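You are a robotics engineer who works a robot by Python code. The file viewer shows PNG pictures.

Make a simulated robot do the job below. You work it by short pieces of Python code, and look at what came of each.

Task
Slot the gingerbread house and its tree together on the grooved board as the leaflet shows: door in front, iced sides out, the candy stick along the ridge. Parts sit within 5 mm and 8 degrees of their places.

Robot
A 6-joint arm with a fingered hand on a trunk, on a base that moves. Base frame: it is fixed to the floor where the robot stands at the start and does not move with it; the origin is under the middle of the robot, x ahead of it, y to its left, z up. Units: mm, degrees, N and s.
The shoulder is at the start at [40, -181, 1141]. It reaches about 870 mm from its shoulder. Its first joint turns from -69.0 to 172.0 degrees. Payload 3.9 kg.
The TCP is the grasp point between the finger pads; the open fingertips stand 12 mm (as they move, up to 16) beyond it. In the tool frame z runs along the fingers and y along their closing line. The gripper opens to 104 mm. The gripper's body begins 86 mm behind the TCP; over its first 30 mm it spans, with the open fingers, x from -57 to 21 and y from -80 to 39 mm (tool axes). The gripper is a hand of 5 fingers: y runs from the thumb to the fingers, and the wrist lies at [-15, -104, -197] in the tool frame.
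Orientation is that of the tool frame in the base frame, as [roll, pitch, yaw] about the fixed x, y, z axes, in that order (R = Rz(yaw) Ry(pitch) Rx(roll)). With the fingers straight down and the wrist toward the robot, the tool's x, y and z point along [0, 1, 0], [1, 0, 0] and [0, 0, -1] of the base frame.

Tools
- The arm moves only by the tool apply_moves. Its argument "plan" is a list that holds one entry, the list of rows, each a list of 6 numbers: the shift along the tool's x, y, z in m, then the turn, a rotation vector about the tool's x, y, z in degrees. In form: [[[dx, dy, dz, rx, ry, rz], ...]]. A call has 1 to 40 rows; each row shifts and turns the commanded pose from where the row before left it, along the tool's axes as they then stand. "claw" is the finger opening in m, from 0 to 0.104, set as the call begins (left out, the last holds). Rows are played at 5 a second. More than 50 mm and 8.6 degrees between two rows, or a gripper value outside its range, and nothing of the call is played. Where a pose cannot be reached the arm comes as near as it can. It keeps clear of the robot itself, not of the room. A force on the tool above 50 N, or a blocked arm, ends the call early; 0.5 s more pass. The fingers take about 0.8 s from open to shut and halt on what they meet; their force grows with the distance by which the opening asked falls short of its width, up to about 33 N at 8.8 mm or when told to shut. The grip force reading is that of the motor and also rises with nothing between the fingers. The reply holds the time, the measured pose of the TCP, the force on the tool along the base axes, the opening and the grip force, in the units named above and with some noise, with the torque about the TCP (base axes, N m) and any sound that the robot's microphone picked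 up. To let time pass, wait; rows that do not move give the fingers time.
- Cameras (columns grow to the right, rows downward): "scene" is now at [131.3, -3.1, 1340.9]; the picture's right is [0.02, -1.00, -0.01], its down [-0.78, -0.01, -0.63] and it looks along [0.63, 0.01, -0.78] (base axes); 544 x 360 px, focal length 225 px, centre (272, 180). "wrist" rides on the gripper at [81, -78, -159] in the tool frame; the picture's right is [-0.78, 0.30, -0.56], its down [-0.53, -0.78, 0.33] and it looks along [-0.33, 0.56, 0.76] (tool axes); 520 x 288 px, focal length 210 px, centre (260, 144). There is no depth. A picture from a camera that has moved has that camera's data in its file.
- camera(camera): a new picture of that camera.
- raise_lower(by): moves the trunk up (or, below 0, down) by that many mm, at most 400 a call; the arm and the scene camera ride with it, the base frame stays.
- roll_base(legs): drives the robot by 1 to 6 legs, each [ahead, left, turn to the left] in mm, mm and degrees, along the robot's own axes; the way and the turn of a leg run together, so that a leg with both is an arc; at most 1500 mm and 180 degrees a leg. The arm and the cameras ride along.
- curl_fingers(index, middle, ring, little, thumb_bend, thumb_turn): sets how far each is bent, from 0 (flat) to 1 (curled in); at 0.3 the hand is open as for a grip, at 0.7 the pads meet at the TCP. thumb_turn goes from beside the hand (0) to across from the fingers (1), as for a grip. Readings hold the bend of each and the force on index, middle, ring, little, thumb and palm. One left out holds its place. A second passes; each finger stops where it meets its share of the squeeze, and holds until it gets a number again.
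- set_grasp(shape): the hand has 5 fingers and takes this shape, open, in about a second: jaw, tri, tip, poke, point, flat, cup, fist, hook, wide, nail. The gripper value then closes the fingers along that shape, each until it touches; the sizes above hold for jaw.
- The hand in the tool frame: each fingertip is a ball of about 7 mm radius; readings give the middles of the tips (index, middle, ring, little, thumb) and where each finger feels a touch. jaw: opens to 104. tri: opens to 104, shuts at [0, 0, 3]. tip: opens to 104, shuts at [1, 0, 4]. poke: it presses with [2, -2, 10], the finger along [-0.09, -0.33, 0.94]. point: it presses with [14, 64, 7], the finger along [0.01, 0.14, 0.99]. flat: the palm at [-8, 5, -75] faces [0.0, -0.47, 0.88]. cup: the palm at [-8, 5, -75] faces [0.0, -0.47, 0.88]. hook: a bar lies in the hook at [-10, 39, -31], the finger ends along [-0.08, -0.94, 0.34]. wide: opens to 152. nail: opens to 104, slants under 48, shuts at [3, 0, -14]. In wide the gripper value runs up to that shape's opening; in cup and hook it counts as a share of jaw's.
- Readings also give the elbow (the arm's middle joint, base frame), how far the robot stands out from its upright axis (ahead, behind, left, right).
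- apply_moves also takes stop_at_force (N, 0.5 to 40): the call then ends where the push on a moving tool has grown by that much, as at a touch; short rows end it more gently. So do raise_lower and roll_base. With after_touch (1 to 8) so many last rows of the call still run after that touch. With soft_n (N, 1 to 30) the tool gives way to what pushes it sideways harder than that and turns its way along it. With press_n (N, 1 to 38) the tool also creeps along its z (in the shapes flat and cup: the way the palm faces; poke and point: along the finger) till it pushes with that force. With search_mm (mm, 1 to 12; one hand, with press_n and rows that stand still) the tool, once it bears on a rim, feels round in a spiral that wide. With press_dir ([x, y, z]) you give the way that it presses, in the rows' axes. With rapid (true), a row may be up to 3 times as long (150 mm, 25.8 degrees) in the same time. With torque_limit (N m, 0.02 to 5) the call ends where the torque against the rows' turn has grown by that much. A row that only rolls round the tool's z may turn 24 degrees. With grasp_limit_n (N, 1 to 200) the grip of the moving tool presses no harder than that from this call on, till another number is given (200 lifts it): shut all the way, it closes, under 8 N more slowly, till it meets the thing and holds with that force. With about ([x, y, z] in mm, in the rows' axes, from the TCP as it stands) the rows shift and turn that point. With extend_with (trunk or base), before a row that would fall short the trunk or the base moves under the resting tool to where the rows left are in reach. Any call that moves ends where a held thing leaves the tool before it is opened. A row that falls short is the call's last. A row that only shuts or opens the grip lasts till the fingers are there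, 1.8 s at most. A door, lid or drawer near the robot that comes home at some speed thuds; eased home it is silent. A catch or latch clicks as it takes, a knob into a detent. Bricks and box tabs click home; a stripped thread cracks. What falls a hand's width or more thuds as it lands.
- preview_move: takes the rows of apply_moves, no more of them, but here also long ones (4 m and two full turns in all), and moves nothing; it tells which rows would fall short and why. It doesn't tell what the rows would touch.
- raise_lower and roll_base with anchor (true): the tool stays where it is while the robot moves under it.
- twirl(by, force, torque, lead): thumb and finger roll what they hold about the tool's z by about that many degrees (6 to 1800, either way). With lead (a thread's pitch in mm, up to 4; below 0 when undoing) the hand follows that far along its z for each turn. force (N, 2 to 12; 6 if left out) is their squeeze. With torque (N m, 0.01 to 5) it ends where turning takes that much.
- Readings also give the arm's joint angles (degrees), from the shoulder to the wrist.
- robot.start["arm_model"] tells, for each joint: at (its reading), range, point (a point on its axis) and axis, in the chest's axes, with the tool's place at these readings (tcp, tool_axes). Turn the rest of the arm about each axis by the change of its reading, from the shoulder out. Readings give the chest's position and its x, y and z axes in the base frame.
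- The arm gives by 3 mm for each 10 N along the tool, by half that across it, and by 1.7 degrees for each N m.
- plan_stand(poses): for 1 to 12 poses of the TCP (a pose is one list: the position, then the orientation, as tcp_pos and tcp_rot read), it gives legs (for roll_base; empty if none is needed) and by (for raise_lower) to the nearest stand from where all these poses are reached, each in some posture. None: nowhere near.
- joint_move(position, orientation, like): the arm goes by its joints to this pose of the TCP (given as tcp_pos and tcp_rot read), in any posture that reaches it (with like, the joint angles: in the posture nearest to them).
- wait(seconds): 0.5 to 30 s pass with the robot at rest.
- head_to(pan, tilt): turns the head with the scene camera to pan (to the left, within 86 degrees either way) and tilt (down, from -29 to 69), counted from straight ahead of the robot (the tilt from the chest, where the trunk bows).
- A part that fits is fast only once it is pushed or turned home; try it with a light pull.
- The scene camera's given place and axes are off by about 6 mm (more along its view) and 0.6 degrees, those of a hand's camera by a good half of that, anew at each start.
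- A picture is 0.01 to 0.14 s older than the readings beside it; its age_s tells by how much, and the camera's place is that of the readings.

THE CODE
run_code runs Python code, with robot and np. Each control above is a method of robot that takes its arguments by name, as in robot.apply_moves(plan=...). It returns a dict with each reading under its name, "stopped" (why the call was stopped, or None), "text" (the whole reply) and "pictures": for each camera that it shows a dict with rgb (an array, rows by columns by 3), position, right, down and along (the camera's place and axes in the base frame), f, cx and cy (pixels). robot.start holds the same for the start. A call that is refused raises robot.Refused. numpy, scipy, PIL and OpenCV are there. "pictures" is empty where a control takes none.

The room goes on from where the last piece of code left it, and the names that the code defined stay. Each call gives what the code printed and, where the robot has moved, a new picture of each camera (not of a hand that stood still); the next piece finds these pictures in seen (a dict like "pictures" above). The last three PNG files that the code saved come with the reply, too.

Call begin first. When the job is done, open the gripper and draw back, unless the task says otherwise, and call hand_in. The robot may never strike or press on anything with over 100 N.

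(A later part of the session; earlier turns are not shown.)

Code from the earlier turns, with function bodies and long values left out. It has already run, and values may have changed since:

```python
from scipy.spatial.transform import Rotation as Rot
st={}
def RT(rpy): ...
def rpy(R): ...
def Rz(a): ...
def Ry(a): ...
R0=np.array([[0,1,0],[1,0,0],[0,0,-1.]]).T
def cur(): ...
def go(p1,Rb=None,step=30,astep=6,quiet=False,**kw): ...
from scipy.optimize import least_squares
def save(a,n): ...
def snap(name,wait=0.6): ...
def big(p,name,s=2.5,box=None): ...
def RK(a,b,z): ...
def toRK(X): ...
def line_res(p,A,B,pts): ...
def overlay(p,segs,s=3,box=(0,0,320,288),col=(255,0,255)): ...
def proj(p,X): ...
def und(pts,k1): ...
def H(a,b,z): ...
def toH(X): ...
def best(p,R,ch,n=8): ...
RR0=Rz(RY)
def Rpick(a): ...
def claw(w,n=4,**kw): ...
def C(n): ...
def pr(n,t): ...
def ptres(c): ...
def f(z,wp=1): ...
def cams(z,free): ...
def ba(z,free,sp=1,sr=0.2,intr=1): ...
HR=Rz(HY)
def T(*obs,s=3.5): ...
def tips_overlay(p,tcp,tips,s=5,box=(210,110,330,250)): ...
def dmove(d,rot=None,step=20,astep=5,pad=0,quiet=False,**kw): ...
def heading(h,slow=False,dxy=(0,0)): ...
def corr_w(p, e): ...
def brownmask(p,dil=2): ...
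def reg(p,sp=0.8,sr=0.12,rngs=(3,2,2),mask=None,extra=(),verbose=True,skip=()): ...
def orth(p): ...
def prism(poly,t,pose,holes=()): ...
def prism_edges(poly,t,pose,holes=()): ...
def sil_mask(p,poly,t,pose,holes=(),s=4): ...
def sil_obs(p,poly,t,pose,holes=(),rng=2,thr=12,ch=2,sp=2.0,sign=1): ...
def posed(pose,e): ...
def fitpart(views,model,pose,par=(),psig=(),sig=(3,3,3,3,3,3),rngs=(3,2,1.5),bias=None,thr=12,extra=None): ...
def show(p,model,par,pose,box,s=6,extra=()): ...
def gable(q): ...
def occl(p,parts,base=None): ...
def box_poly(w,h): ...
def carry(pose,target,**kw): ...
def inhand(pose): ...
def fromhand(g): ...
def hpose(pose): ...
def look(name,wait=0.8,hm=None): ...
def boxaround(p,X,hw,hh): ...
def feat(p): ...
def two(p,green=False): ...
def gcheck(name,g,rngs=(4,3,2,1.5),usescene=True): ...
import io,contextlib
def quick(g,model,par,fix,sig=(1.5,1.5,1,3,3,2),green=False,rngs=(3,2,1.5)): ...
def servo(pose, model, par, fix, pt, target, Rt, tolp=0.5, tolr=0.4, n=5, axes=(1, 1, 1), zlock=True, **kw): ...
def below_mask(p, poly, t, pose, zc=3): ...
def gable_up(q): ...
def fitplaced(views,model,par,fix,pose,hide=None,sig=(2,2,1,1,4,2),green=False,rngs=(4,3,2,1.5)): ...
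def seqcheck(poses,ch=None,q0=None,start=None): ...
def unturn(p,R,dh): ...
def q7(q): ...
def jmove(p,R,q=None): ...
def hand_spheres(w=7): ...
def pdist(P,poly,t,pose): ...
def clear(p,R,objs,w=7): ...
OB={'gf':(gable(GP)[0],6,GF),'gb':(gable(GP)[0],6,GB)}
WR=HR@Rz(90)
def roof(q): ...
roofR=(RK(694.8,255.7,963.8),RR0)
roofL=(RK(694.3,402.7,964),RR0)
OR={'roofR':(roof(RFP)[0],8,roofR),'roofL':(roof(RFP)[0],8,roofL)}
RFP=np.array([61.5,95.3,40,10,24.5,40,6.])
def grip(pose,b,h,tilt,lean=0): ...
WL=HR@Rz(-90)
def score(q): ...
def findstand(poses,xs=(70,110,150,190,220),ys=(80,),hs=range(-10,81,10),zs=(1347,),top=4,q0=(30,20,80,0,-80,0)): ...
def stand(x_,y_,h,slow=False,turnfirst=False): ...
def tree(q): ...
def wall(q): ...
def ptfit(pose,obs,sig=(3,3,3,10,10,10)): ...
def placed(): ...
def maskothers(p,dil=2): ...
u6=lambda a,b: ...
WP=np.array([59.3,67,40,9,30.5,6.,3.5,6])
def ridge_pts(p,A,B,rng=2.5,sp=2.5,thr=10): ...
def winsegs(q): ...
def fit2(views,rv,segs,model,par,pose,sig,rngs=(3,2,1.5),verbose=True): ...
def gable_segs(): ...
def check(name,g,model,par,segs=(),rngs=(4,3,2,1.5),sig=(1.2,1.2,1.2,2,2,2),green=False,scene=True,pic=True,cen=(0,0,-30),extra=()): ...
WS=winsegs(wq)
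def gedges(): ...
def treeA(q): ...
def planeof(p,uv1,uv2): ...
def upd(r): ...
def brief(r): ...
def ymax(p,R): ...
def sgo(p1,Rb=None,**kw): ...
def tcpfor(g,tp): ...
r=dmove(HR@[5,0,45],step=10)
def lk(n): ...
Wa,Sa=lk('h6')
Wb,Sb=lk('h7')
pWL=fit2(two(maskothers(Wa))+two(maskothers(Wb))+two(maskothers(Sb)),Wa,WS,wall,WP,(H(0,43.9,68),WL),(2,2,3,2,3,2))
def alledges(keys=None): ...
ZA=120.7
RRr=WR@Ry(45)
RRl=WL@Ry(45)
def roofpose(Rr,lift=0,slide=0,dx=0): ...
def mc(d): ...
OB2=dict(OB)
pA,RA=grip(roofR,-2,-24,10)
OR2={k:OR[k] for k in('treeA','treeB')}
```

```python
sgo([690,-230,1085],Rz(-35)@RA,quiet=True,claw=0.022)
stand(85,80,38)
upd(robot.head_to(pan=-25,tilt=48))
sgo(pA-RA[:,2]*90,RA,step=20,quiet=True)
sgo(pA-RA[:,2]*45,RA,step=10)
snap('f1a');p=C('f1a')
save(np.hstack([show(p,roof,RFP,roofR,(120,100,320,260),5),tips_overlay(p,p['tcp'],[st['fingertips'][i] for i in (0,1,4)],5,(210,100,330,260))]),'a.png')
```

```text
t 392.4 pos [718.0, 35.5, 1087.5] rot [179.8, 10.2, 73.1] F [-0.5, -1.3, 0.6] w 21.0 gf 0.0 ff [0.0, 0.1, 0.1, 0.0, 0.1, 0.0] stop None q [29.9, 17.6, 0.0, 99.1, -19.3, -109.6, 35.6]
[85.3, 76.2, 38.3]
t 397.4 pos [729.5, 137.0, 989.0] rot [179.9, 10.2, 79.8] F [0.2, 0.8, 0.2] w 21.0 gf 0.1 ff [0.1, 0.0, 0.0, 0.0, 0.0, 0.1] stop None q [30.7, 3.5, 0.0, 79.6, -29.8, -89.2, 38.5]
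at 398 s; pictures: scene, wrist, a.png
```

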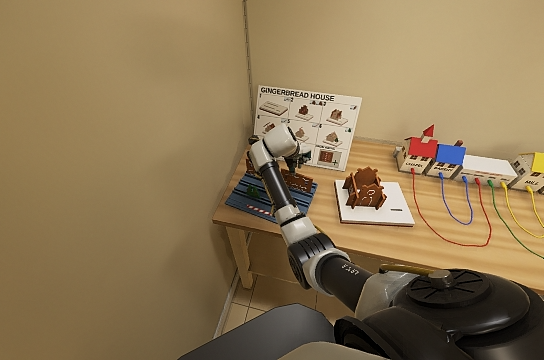

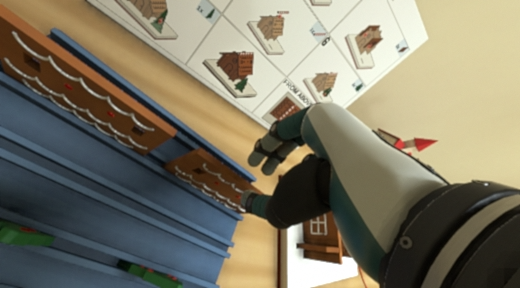

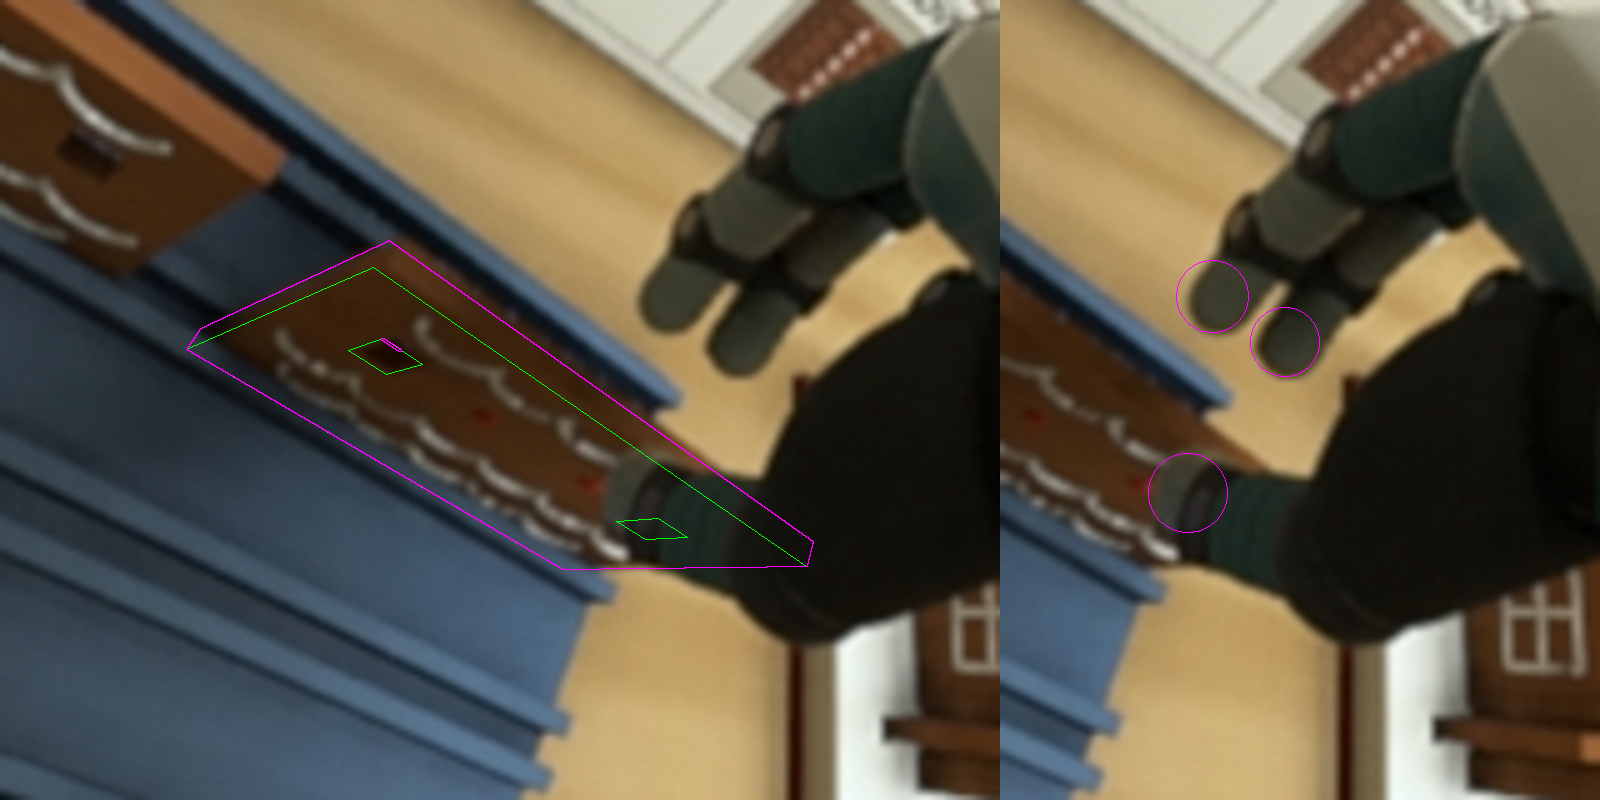

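```python
roofR=(RK(696,255.7,963.8),RR0)
pA,RA=grip(roofR,-2,-24,10)
r=go(pA-RA[:,2]*15,RA,step=4,stop_at_force=2.5,quiet=True)
r=go(pA,RA,step=3,stop_at_force=2.5)
print(toRK(cur()[0]),toRK(pA))
if not r['stopped']:
    r=claw(13,3);brief(r)
    r=claw(0,7,grasp_limit_n=14);brief(r);print(r['fingertips'],r['touch'])
    gR=inhand(roofR)
    r=dmove([0,0,25],step=4,stop_at_force=6)
    if not r['stopped']:
        sgo(cur()[0]+[0,-10,135],step=15)
        big(snap('f1c'),'a.png',4,(100,90,340,288))
```

```text
t 401.8 pos [727.9, 128.9, 943.7] rot [-179.9, 9.8, 79.9] F [0.4, -0.2, -0.6] w 21.0 gf 0.1 ff [0.0, 0.0, 0.1, 0.1, 0.0, 0.1] stop None q [27.3, 4.4, 0.0, 76.3, -28.6, -83.5, 42.0]
[694.15 254.19 943.7 ] [696.   254.31 943.25]
t 403.6 pos [727.4, 129.2, 944.2] rot [180.0, 10.2, 80.0] F [-0.1, -0.9, 1.2] w 11.6 gf 3.3 ff [0.6, 1.2, 0.0, 0.0, 2.1, 0.0] stop None q [27.3, 4.2, 0.0, 76.2, -29.2, -83.5, 41.9]
t 405.3 pos [727.5, 129.3, 944.0] rot [180.0, 10.2, 80.0] F [-0.2, 0.7, 0.5] w 8.4 gf 14.2 ff [5.2, 5.5, 0.0, 0.0, 10.4, 0.0] stop None q [27.3, 4.1, 0.0, 76.2, -29.2, -83.5, 41.8]
[[7.9, 11.9, 2.8], [-9.2, 11.1, 3.1], [-25.2, -4.1, -64.7], [-37.3, -5.5, -69.6], [1.1, -5.6, 2.0]] [[7.9, 5.9, 2.9], [-9.2, 5.9, 3.3], None, None, [0.4, -1.0, 2.3]]
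t 407.1 pos [728.0, 128.8, 966.9] rot [180.0, 10.2, 80.0] F [-0.3, 0.6, -1.2] w 8.4 gf 14.3 ff [5.0, 5.5, 0.0, 0.0, 10.6, 0.1] stop None q [28.6, 4.3, 0.0, 78.9, -28.9, -86.9, 39.8]
t 409.5 pos [726.3, 118.2, 1102.5] rot [180.0, 10.2, 80.0] F [0.4, 0.9, -0.8] w 8.5 gf 14.1 ff [5.2, 6.1, 0.0, 0.0, 11.2, 0.0] stop None q [38.7, 6.4, 0.0, 89.7, -28.0, -104.8, 28.8]
at 410 s; pictures: scene, wrist, a.png
```

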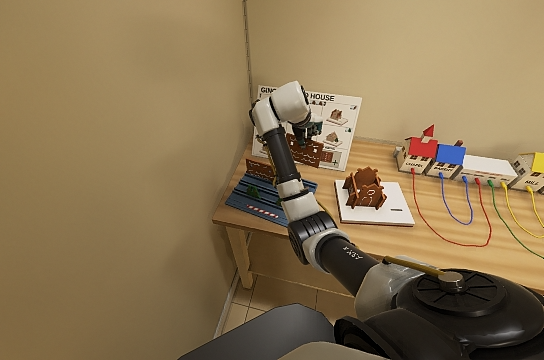

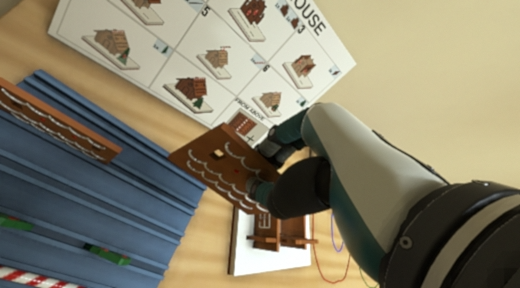

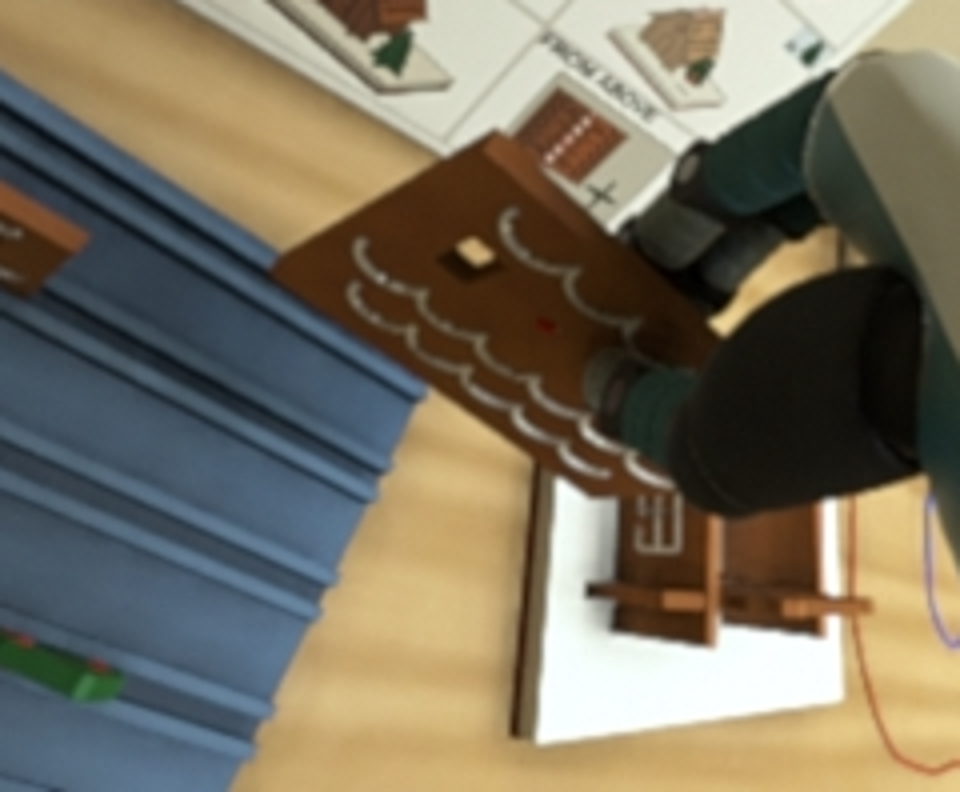

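```python
def scal(q):
    r_,h1,h2,h3,dep=q;out=[]
    for hc,cs in ((h1,range(-2,3)),(h2,np.arange(-2.5,3)),(h3,range(-2,3))):
        for k in cs:
            an=np.radians([25,57.5,90,122.5,155]);P=[np.array([-3.8,2*r_*k+r_*np.cos(t),hc-dep*np.sin(t)]) for t in an]
            out+=[(P[i],P[i+1]) for i in range(4)]
    return out
stand(125,80,12,slow=True,turnfirst=True)
upd(robot.head_to(pan=-22,tilt=48))
Wc,Sc=lk('f1d')
ps,RFP=fitpart(two(maskothers(Wc))+two(maskothers(Sc)),roof,fromhand(gR),RFP,[.5,2,.2,.5,.5,.5,.1],sig=(2,2,2,4,6,4),rngs=(8,6,4,3,2,1.5))
sq=np.array([9.55,-6,-51,-70.3,9.6])
for it in range(3):
    ro=[ridge_pts(Wc,ps[0]+ps[1]@A,ps[0]+ps[1]@B,rng=1.5) for A,B in scal(sq)]
    s=least_squares(lambda q:np.concatenate([line_res(Wc,ps[0]+ps[1]@A,ps[0]+ps[1]@B,o) for (A,B),o in zip(scal(q),ro) if len(o)]),sq,loss='cauchy',f_scale=.5);sq=s.x;print(sq,len(s.fun),np.median(np.abs(s.fun)))
RS=scal(sq)
g=inhand(ps);print(g[0],rpy(R0@g[1]),hpose(ps))
ex=[(ps[0]+ps[1]@A,ps[0]+ps[1]@B) for A,B in RS]
save(show(Wc,roof,RFP,ps,(140,100,310,240),7,ex),'a.png');save(show(Sc,roof,RFP,ps,boxaround(Sc,ps[0]-[0,0,50],42,35),10,ex),'b.png')
```

```text
t 416.0 pos [719.1, -166.5, 1102.4] rot [-180.0, 10.2, 53.5] F [0.2, -0.3, 0.3] w 8.5 gf 14.5 ff [5.1, 6.7, 0.1, 0.0, 11.7, 0.0] stop None q [38.8, 6.3, 0.0, 89.4, -28.0, -104.7, 28.9]
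[126.9, 84.4, 11.8]
fit n [49, 15, 5, 18] med 0.08 [ 3.92  0.41 -1.61 -1.11  4.08 -3.64 61.01 94.3  40.03 10.1  24.62 40.37  5.99]
  sd [1.1  0.41 1.35 0.37 0.73 0.38 0.31 1.59 0.2  0.51 0.48 1.13 0.1 ]
[  9.34  -7.64 -52.81 -71.44   8.93] 39 0.16625683286293283
[  9.34  -7.81 -52.98 -71.58   8.78] 36 0.15191266704536266
[  9.34  -7.81 -52.98 -71.58   8.77] 36 0.14741441128725144
[ -1.65   6.24 -18.18] [ 8.97  4.64 -2.98] (array([-28.59, -45.19, 239.06]), array([ -1.24,   4.04, -50.37]))
at 418 s; pictures: scene, wrist, a.png, b.png
```

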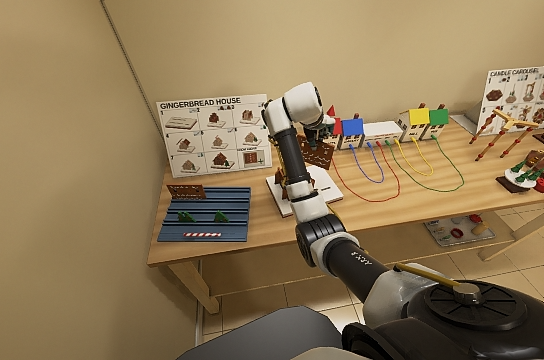

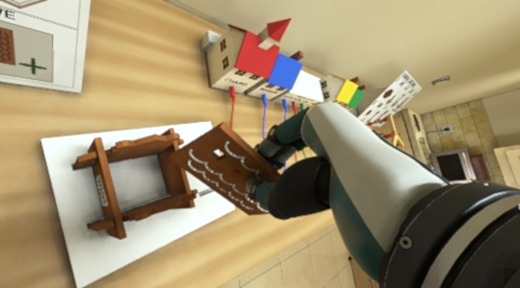

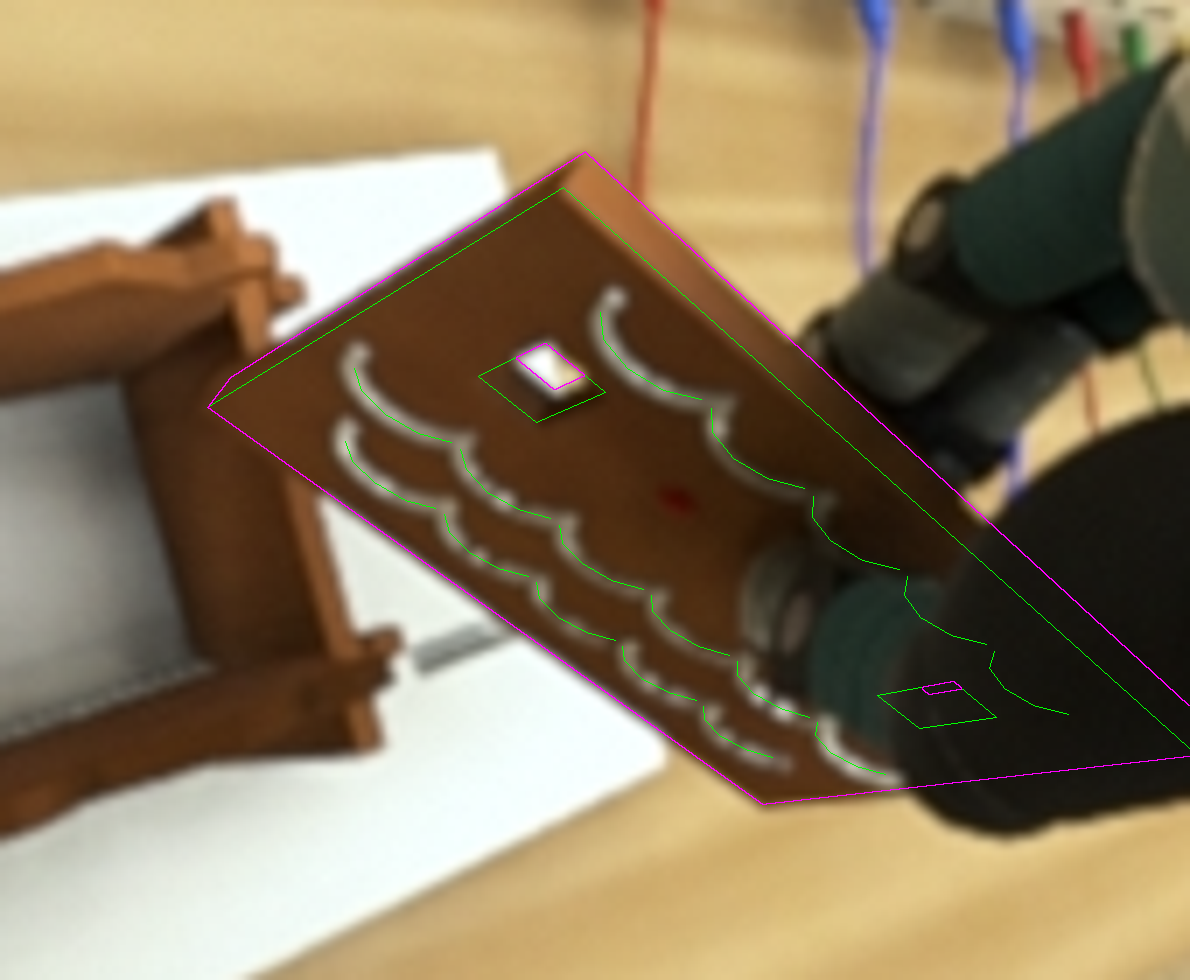

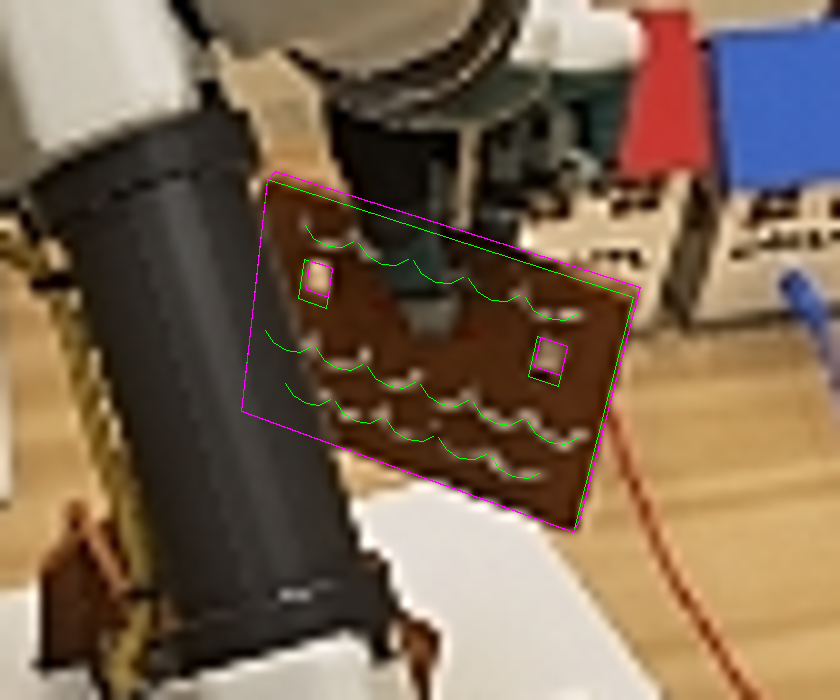

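```python
Rp0=fromhand(g)[1]
w1=tcpfor(g,(H(0,-70,238),HR@Rz(10)@Ry(4)));w2=tcpfor(g,(H(0,-60,230),HR@Rz(55)@Ry(22)));w3=tcpfor(g,(H(0,-50,205),RRr));w4=tcpfor(g,roofpose(RRr,45))
seqcheck([w1,w2,w3,w4])
for p,R in (w1,w2,w3): sgo(p,R,step=10,astep=3,quiet=True)
ps=check('f1e',g,roof,RFP,RS,rngs=(10,8,6,4,3,2,1.5),sig=(2,2,2,4,6,4),cen=(0,0,-45),extra=gedges())
g=inhand(ps);print(g[0],rpy(R0@g[1]))
```

```text
[ 752.48 -193.13 1102.  ] 11.9 [ 34.44  29.46  95.28  29.56 -90.98 -12.19]
   [ 752.54 -190.74 1096.78] 5.2 [  51.54   23.81   71.87   33.66 -109.8   -62.08]
   [ 758.64 -185.88 1077.48] 1.8 [  52.95   12.16   64.75    5.21 -112.89 -103.84]
   [ 755.82 -170.07 1027.12] 2.5 [  48.7    10.07   63.32    4.13 -107.17 -102.57]
fit n [45, 10, 8, 16] 19 med 0.36 [ 0.77  1.87  9.33 -0.35 -2.53  8.64] sd [1.1  0.36 1.27 0.27 0.42 0.51]
    (array([ -1.89, -44.09, 211.22]), array([  8.18,  41.74, 101.94])) tcp [  1.44 -67.79 195.37] ff [5.4, 6.8, 0.0, 0.1, 11.7, 0.0]
[ -1.34   7.8  -27.59] [9.   0.78 5.17]
at 430 s; pictures: scene, wrist, a.png, b.png
```

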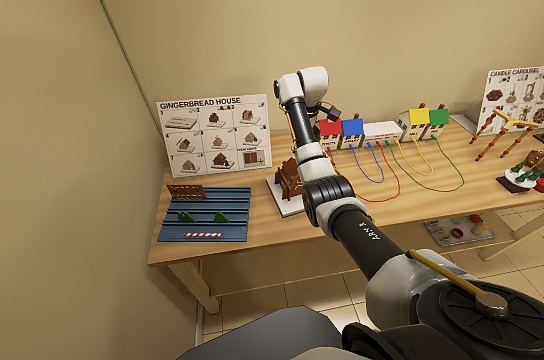

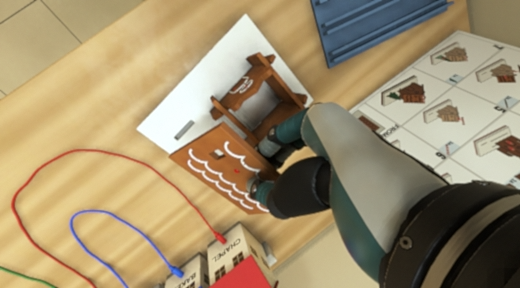

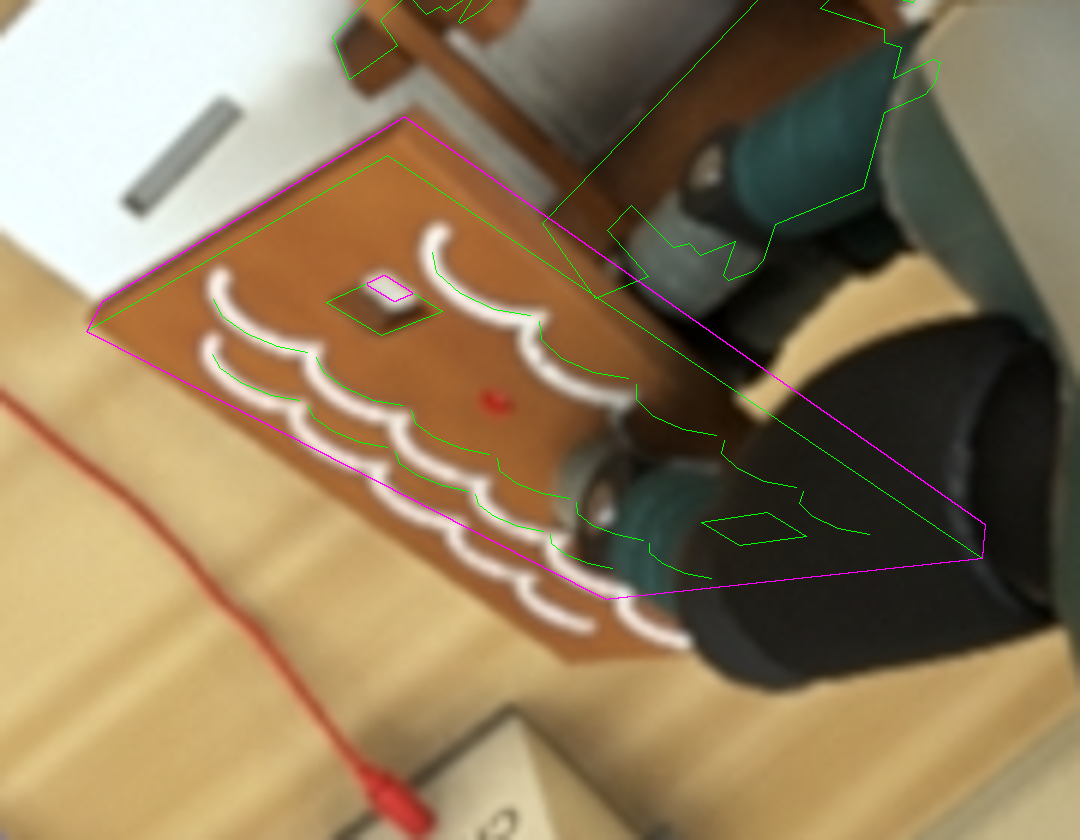

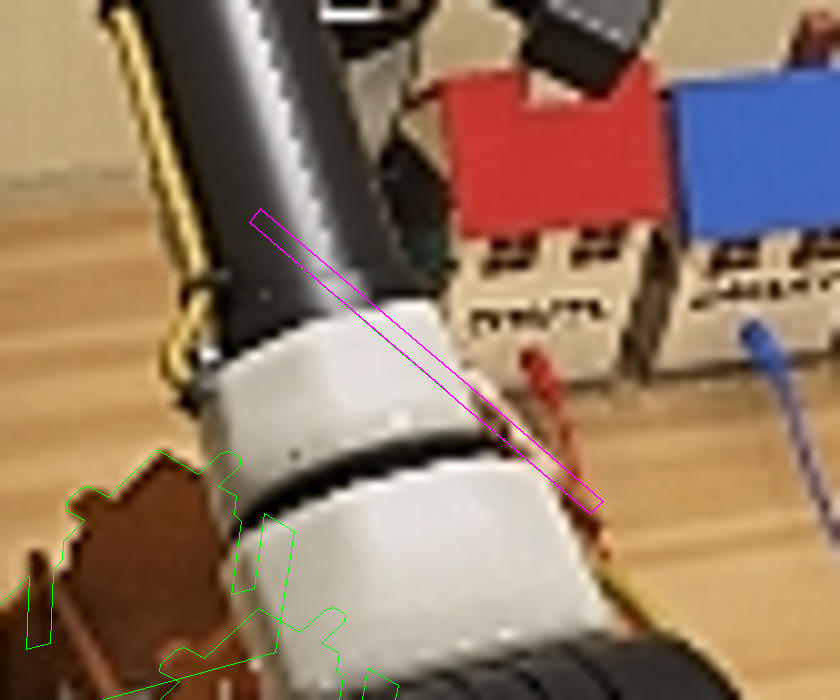

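```python
g0=(np.array([-1.65,6.24,-18.18]),R0.T@RT([8.97,4.64,-2.98]))
ps=check('f1e',g0,roof,RFP,RS,rngs=(3,2.5,2,1.5),sig=(1.2,1.2,1.2,3,3,3),cen=(0,0,-45),extra=gedges(),scene=False)
g=inhand(ps);print(g[0],rpy(R0@g[1]))
def roofrep(ps,Rr):
    o,R=roofpose(Rr)
    for b in (40,-40):
        X=ps[0]+ps[1]@[3,b,-32.4];L=(X-o)@R
        print('   hole b=%d: lift %.1f  along ridge %.1f  up slope %.1f'%(b,3-L[0],L[1]-b,L[2]+32.1))
    print('   rot (normal, ridge, slope axes)',Rot.from_matrix(R.T@ps[1]).as_rotvec(degrees=True))
roofrep(ps,RRr)
```

```text
fit n [43, 39] 37 med 0.12 [ 1.11 -1.48  1.12  0.61  0.05  0.57] sd [1.12 0.43 1.41 0.23 0.32 0.23]
    (array([  1.4 , -49.65, 205.15]), array([ 1.74, 44.97, 91.15])) tcp [  1.44 -67.79 195.37] ff [5.4, 6.8, 0.0, 0.1, 11.8, 0.1]
[ -3.35   7.34 -18.97] [ 9.63  4.6  -2.41]
   hole b=40: lift 92.4  along ridge -0.8  up slope 25.0
   hole b=-40: lift 91.2  along ridge -0.8  up slope 23.7
   rot (normal, ridge, slope axes) [ 0.93 -0.01  0.82]
at 431 s; pictures: scene, wrist, a.png, b.png
```

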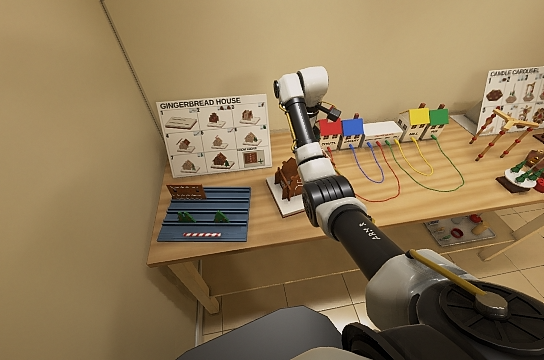

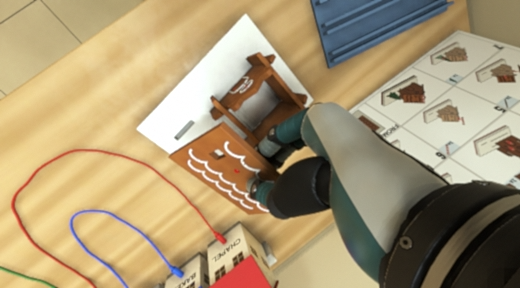

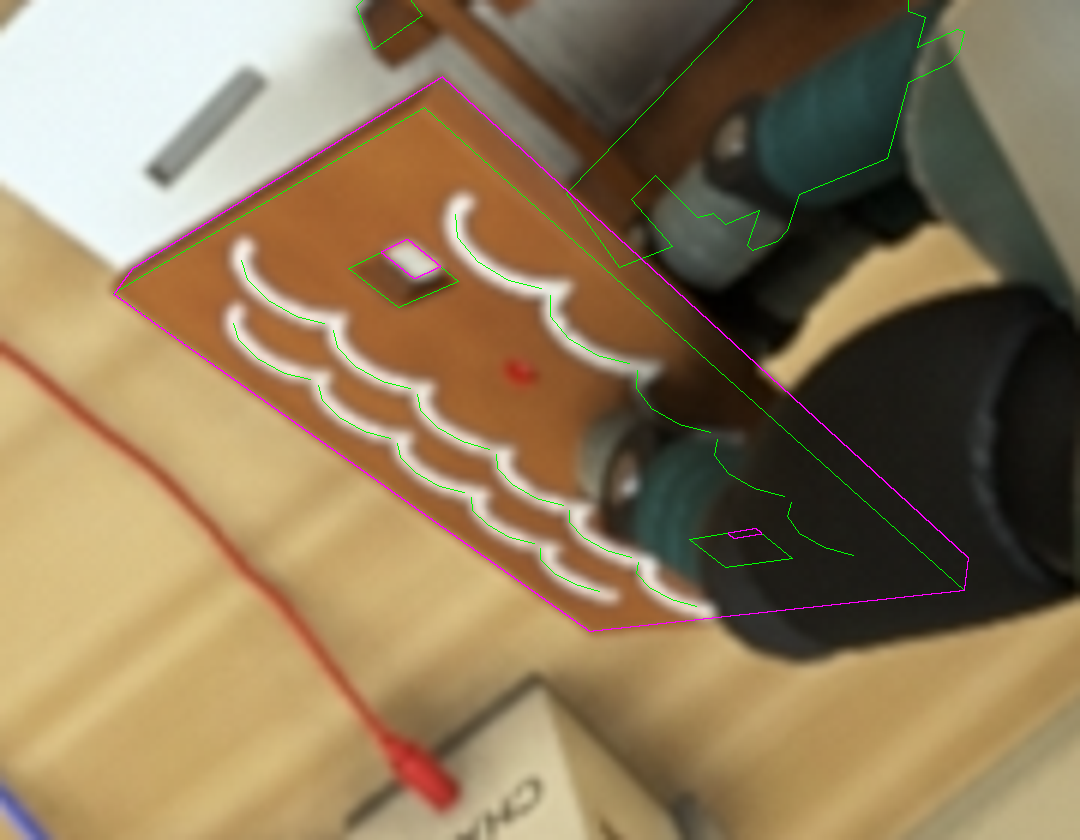

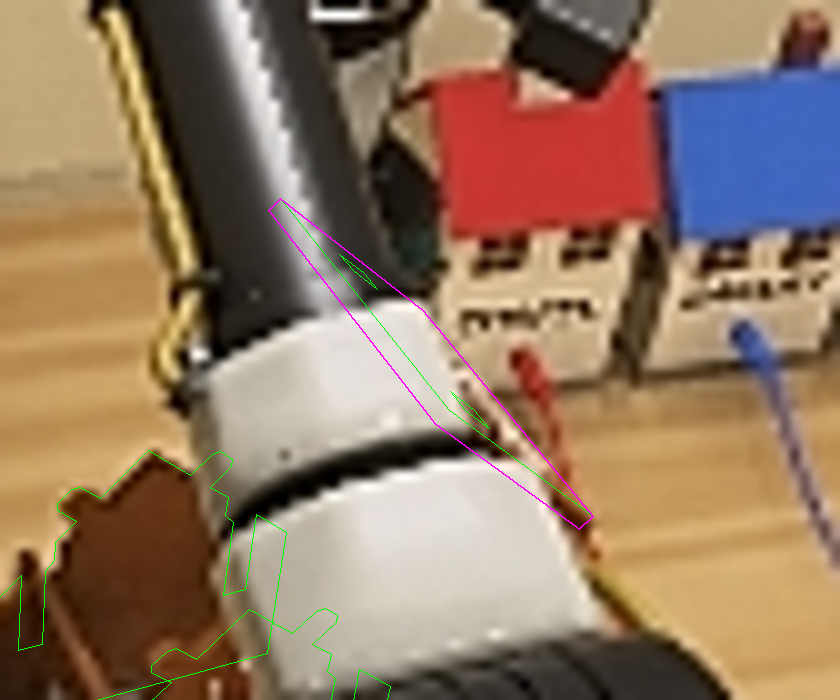

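```python
def tabedges(Rr):
    o,R=roofpose(Rr);E=[]
    for b in (40,-40):
        c_=[o+R@[3-14,b+u,h] for u,h in ((3,-28.3),(3,-35.8),(-3,-35.8),(-3,-28.3))];E+=[(c_[i],c_[(i+1)%4]) for i in range(4)]
    return E
def rcheck(name,g,Rr,pic=True,scene=False,rngs=(3,2.5,2,1.5)):
    ps=check(name,g,roof,RFP,RS,rngs=rngs,sig=(1,1,1,2.5,2.5,2.5),cen=(0,0,-45),extra=tabedges(Rr),scene=scene,pic=pic)
    roofrep(ps,Rr);g=inhand(ps);print('   in hand',g[0],rpy(R0@g[1]));return ps,g
print([mc(clear(*tcpfor(g,roofpose(RRr,l,0)),OB,16)) for l in (0,10,20,40)])
carry(ps,roofpose(RRr,45,-0.3),step=8,astep=1,quiet=True)
carry(fromhand(g),roofpose(RRr,22,-0.3),step=3,astep=1,quiet=True,stop_at_force=2)
ps,g=rcheck('f1f',g,RRr)
```

```text
[8.7, 11.6, 12.1, 17.6]
fit n [62, 0] 37 med 0.08 [-1.42  2.25 -0.08 -0.06 -0.57  0.02] sd [0.66 0.5  0.81 0.4  0.21 0.28]
    (array([ -2.48, -19.79, 140.09]), array([-0.57, 44.37, 89.47])) tcp [  0.05 -36.87 129.37] ff [5.5, 6.6, 0.0, 0.0, 11.8, 0.0]
   hole b=40: lift 24.1  along ridge 2.3  up slope -0.7
   hole b=-40: lift 24.6  along ridge 2.3  up slope -0.4
   rot (normal, ridge, slope axes) [-0.19 -0.63 -0.38]
   in hand [ -1.06   6.03 -19.38] [ 9.56  4.03 -2.48]
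at 435 s; pictures: scene, wrist, a.png, b.png
```

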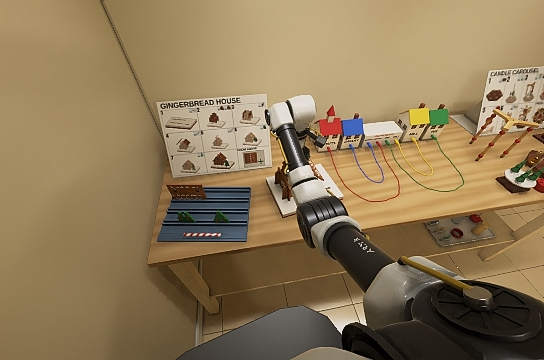

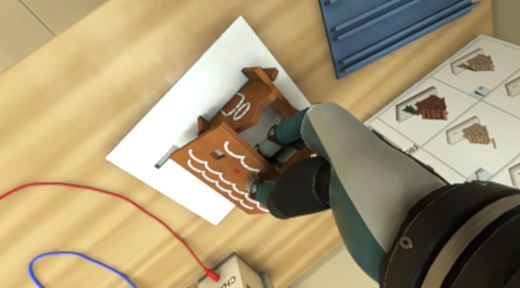

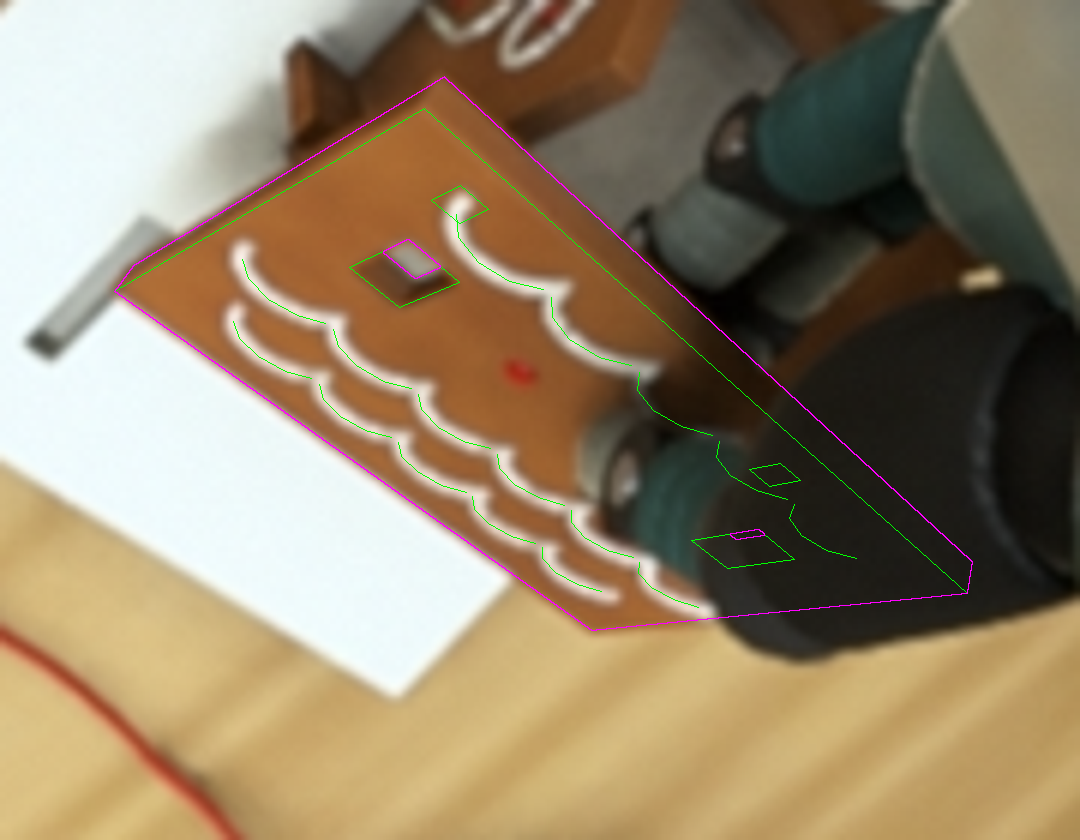

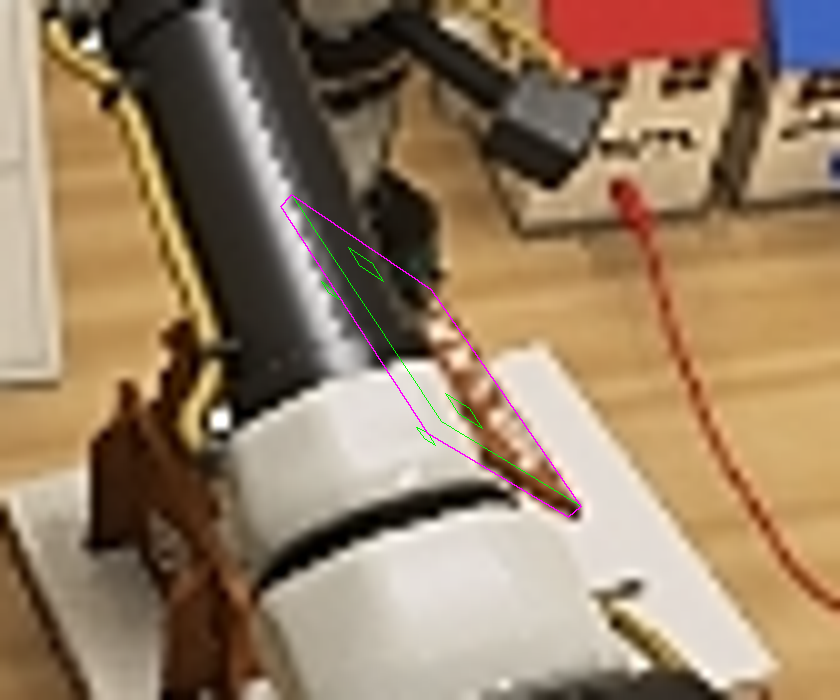

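```python
def roofok(ps,Rr,tb=1.0,th=1.2):
    o,R=roofpose(Rr);ok=True
    for b in (40,-40):
        L=(ps[0]+ps[1]@[3,b,-32.4]-o)@R;ok&=abs(L[1]-b)<tb and abs(L[2]+32.1)<th
    return ok
for k in range(4):
    carry(ps,roofpose(RRr,17.5,-0.3),step=2,astep=1,quiet=True,stop_at_force=2)
    ps,g=rcheck('f1g',g,RRr,pic=False)
    if roofok(ps,RRr):break
if roofok(ps,RRr):
    r=dmove(RRr[:,0]*10,step=1.2,stop_at_force=2)
    ps,g=rcheck('f1h',g,RRr)
```

```text
fit n [56, 1] 38 med 0.1 [ 0.42 -1.34  1.83 -0.48  1.19 -2.46] sd [0.82 0.59 1.06 0.4  0.25 0.27]
    (array([ -0.52, -12.96, 135.67]), array([-2.92, 46.28, 86.32])) tcp [  0.56 -31.77 124.17] ff [6.0, 6.5, 0.0, 0.1, 12.2, 0.0]
   hole b=40: lift 15.8  along ridge 0.2  up slope 0.8
   hole b=-40: lift 19.3  along ridge 0.3  up slope 1.3
   rot (normal, ridge, slope axes) [-0.29  1.35 -2.54]
   in hand [ -2.7    6.49 -20.92] [ 8.89  5.6  -4.73]
fit n [58, 0] 36 med 0.08 [ 0.21  1.44 -0.31  0.16 -0.23 -0.29] sd [0.61 0.53 0.73 0.43 0.2  0.29]
    (array([  0.23, -14.33, 136.66]), array([ 0.14, 44.55, 90.12])) tcp [  2.93 -32.71 124.97] ff [5.7, 6.5, 0.0, 0.0, 11.9, 0.0]
   hole b=40: lift 18.2  along ridge -0.2  up slope 0.9
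   hole b=-40: lift 18.1  along ridge -0.2  up slope 0.8
   rot (normal, ridge, slope axes) [ 0.06 -0.45  0.08]
   in hand [ -1.26   6.81 -20.82] [ 9.03  5.41 -5.05]
t 441.4 pos [750.6, -144.9, 998.7] rot [-140.2, 3.1, -159.6] F [-0.6, -0.2, -1.8] w 8.8 gf 13.6 ff [4.5, 7.3, 0.1, 0.0, 11.5, 0.0] stop None q [46.9, 6.9, 0.0, 62.3, 2.7, -105.6, -102.5]
fit n [54, 0] 36 med 0.08 [-1.59 -0.22 -0.48 -0.59  0.14  1.66] sd [0.78 0.48 0.93 0.36 0.24 0.27]
    (array([ -1.71,  -8.  , 128.84]), array([ 1.19, 44.66, 92.45])) tcp [  0.77 -24.9  116.37] ff [4.7, 7.3, 0.0, 0.0, 11.5, 0.0]
   hole b=40: lift 9.4  along ridge 1.5  up slope -0.6
   hole b=-40: lift 7.0  along ridge 1.5  up slope 0.2
   rot (normal, ridge, slope axes) [-0.54 -0.32  1.74]
   in hand [ -1.25   5.17 -20.47] [ 8.6   5.29 -3.38]
at 442 s; pictures: scene, wrist, a.png, b.png
```

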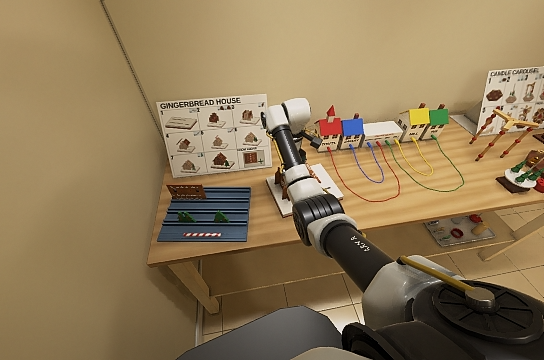

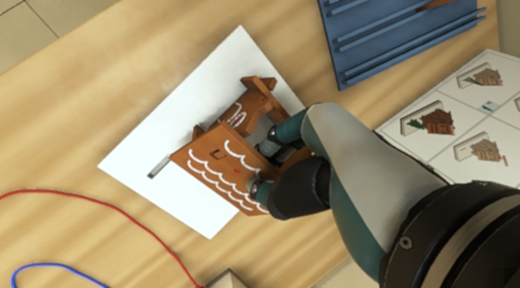

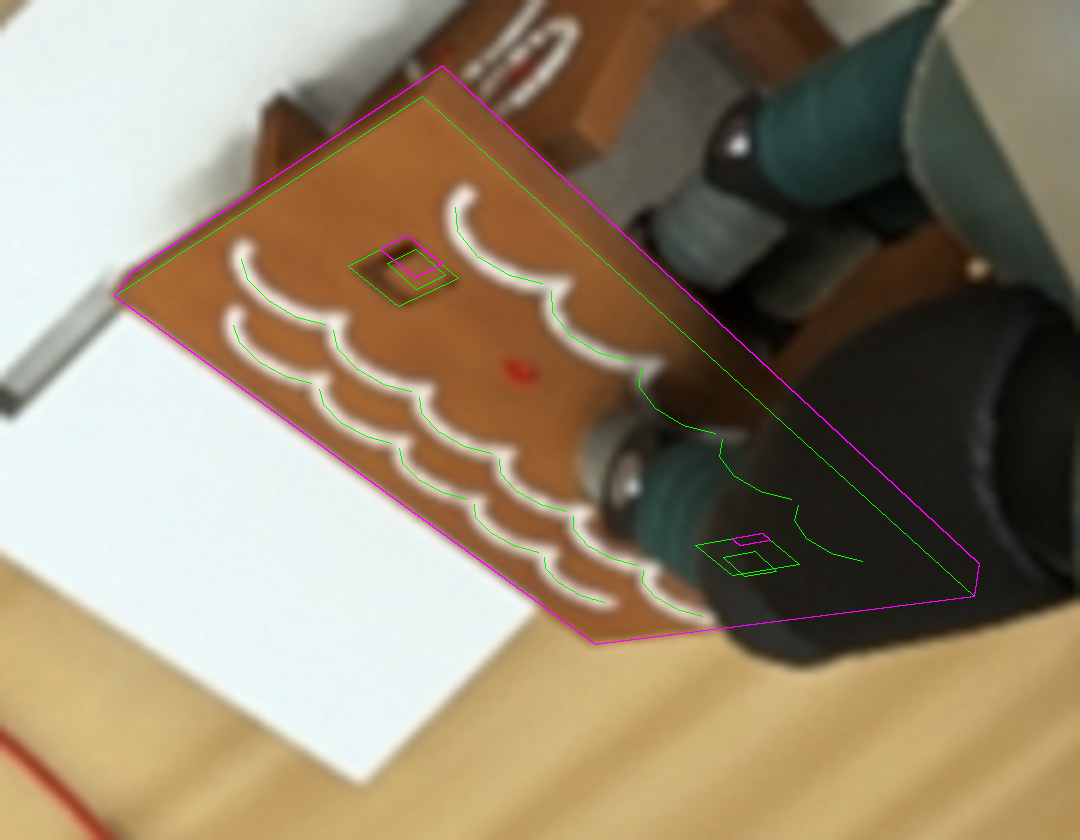

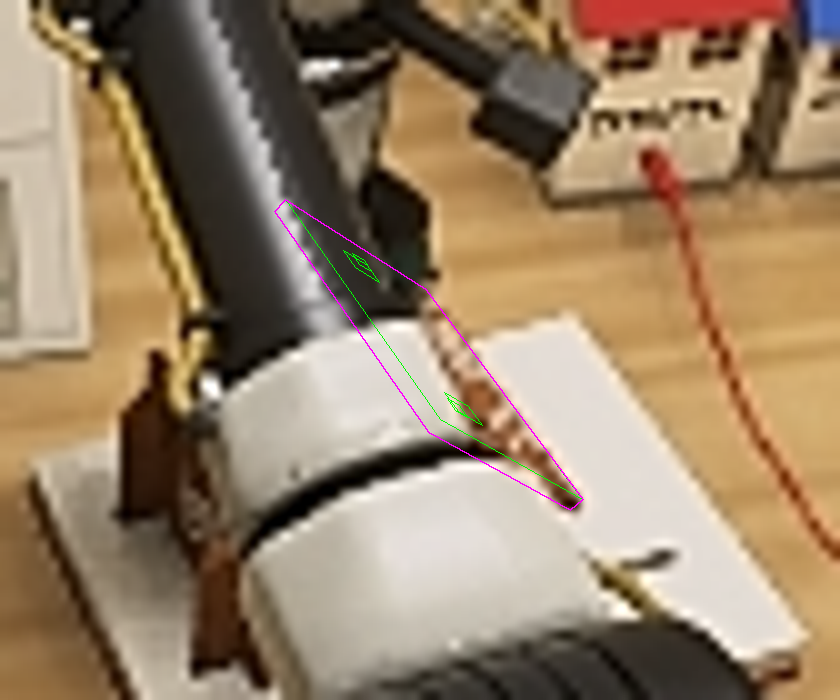

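```python
r=dmove(RRr[:,0]*10-RRr[:,1]*1.0,step=1.0,stop_at_force=2)
ps,g=rcheck('f1i',g,RRr)
```

```text
t 444.5 pos [751.2, -140.2, 992.6] rot [-140.3, 3.1, -159.6] F [-0.2, -0.3, -0.5] w 8.7 gf 13.7 ff [5.1, 7.5, 0.1, 0.0, 12.0, 0.0] stop stopped in row 10: the force on the tool q [46.8, 6.4, 0.0, 61.7, 2.3, -104.9, -102.2]
fit n [50, 0] 38 med 0.1 [ 1.22 -0.4   0.55 -0.14  0.69 -1.5 ] sd [0.82 0.54 1.02 0.36 0.25 0.27]
    (array([ -1.67,  -2.82, 124.27]), array([-0.46, 45.36, 90.32])) tcp [  0.45 -20.99 112.27] ff [5.0, 7.2, 0.0, 0.0, 11.8, 0.0]
   hole b=40: lift 1.9  along ridge 1.3  up slope -0.3
   hole b=-40: lift 1.6  along ridge 1.3  up slope 0.7
   rot (normal, ridge, slope axes) [-0.69  0.36  0.23]
   in hand [ -1.8    6.4  -20.84] [ 8.31  6.2  -4.78]
at 445 s; pictures: scene, wrist, a.png, b.png
```

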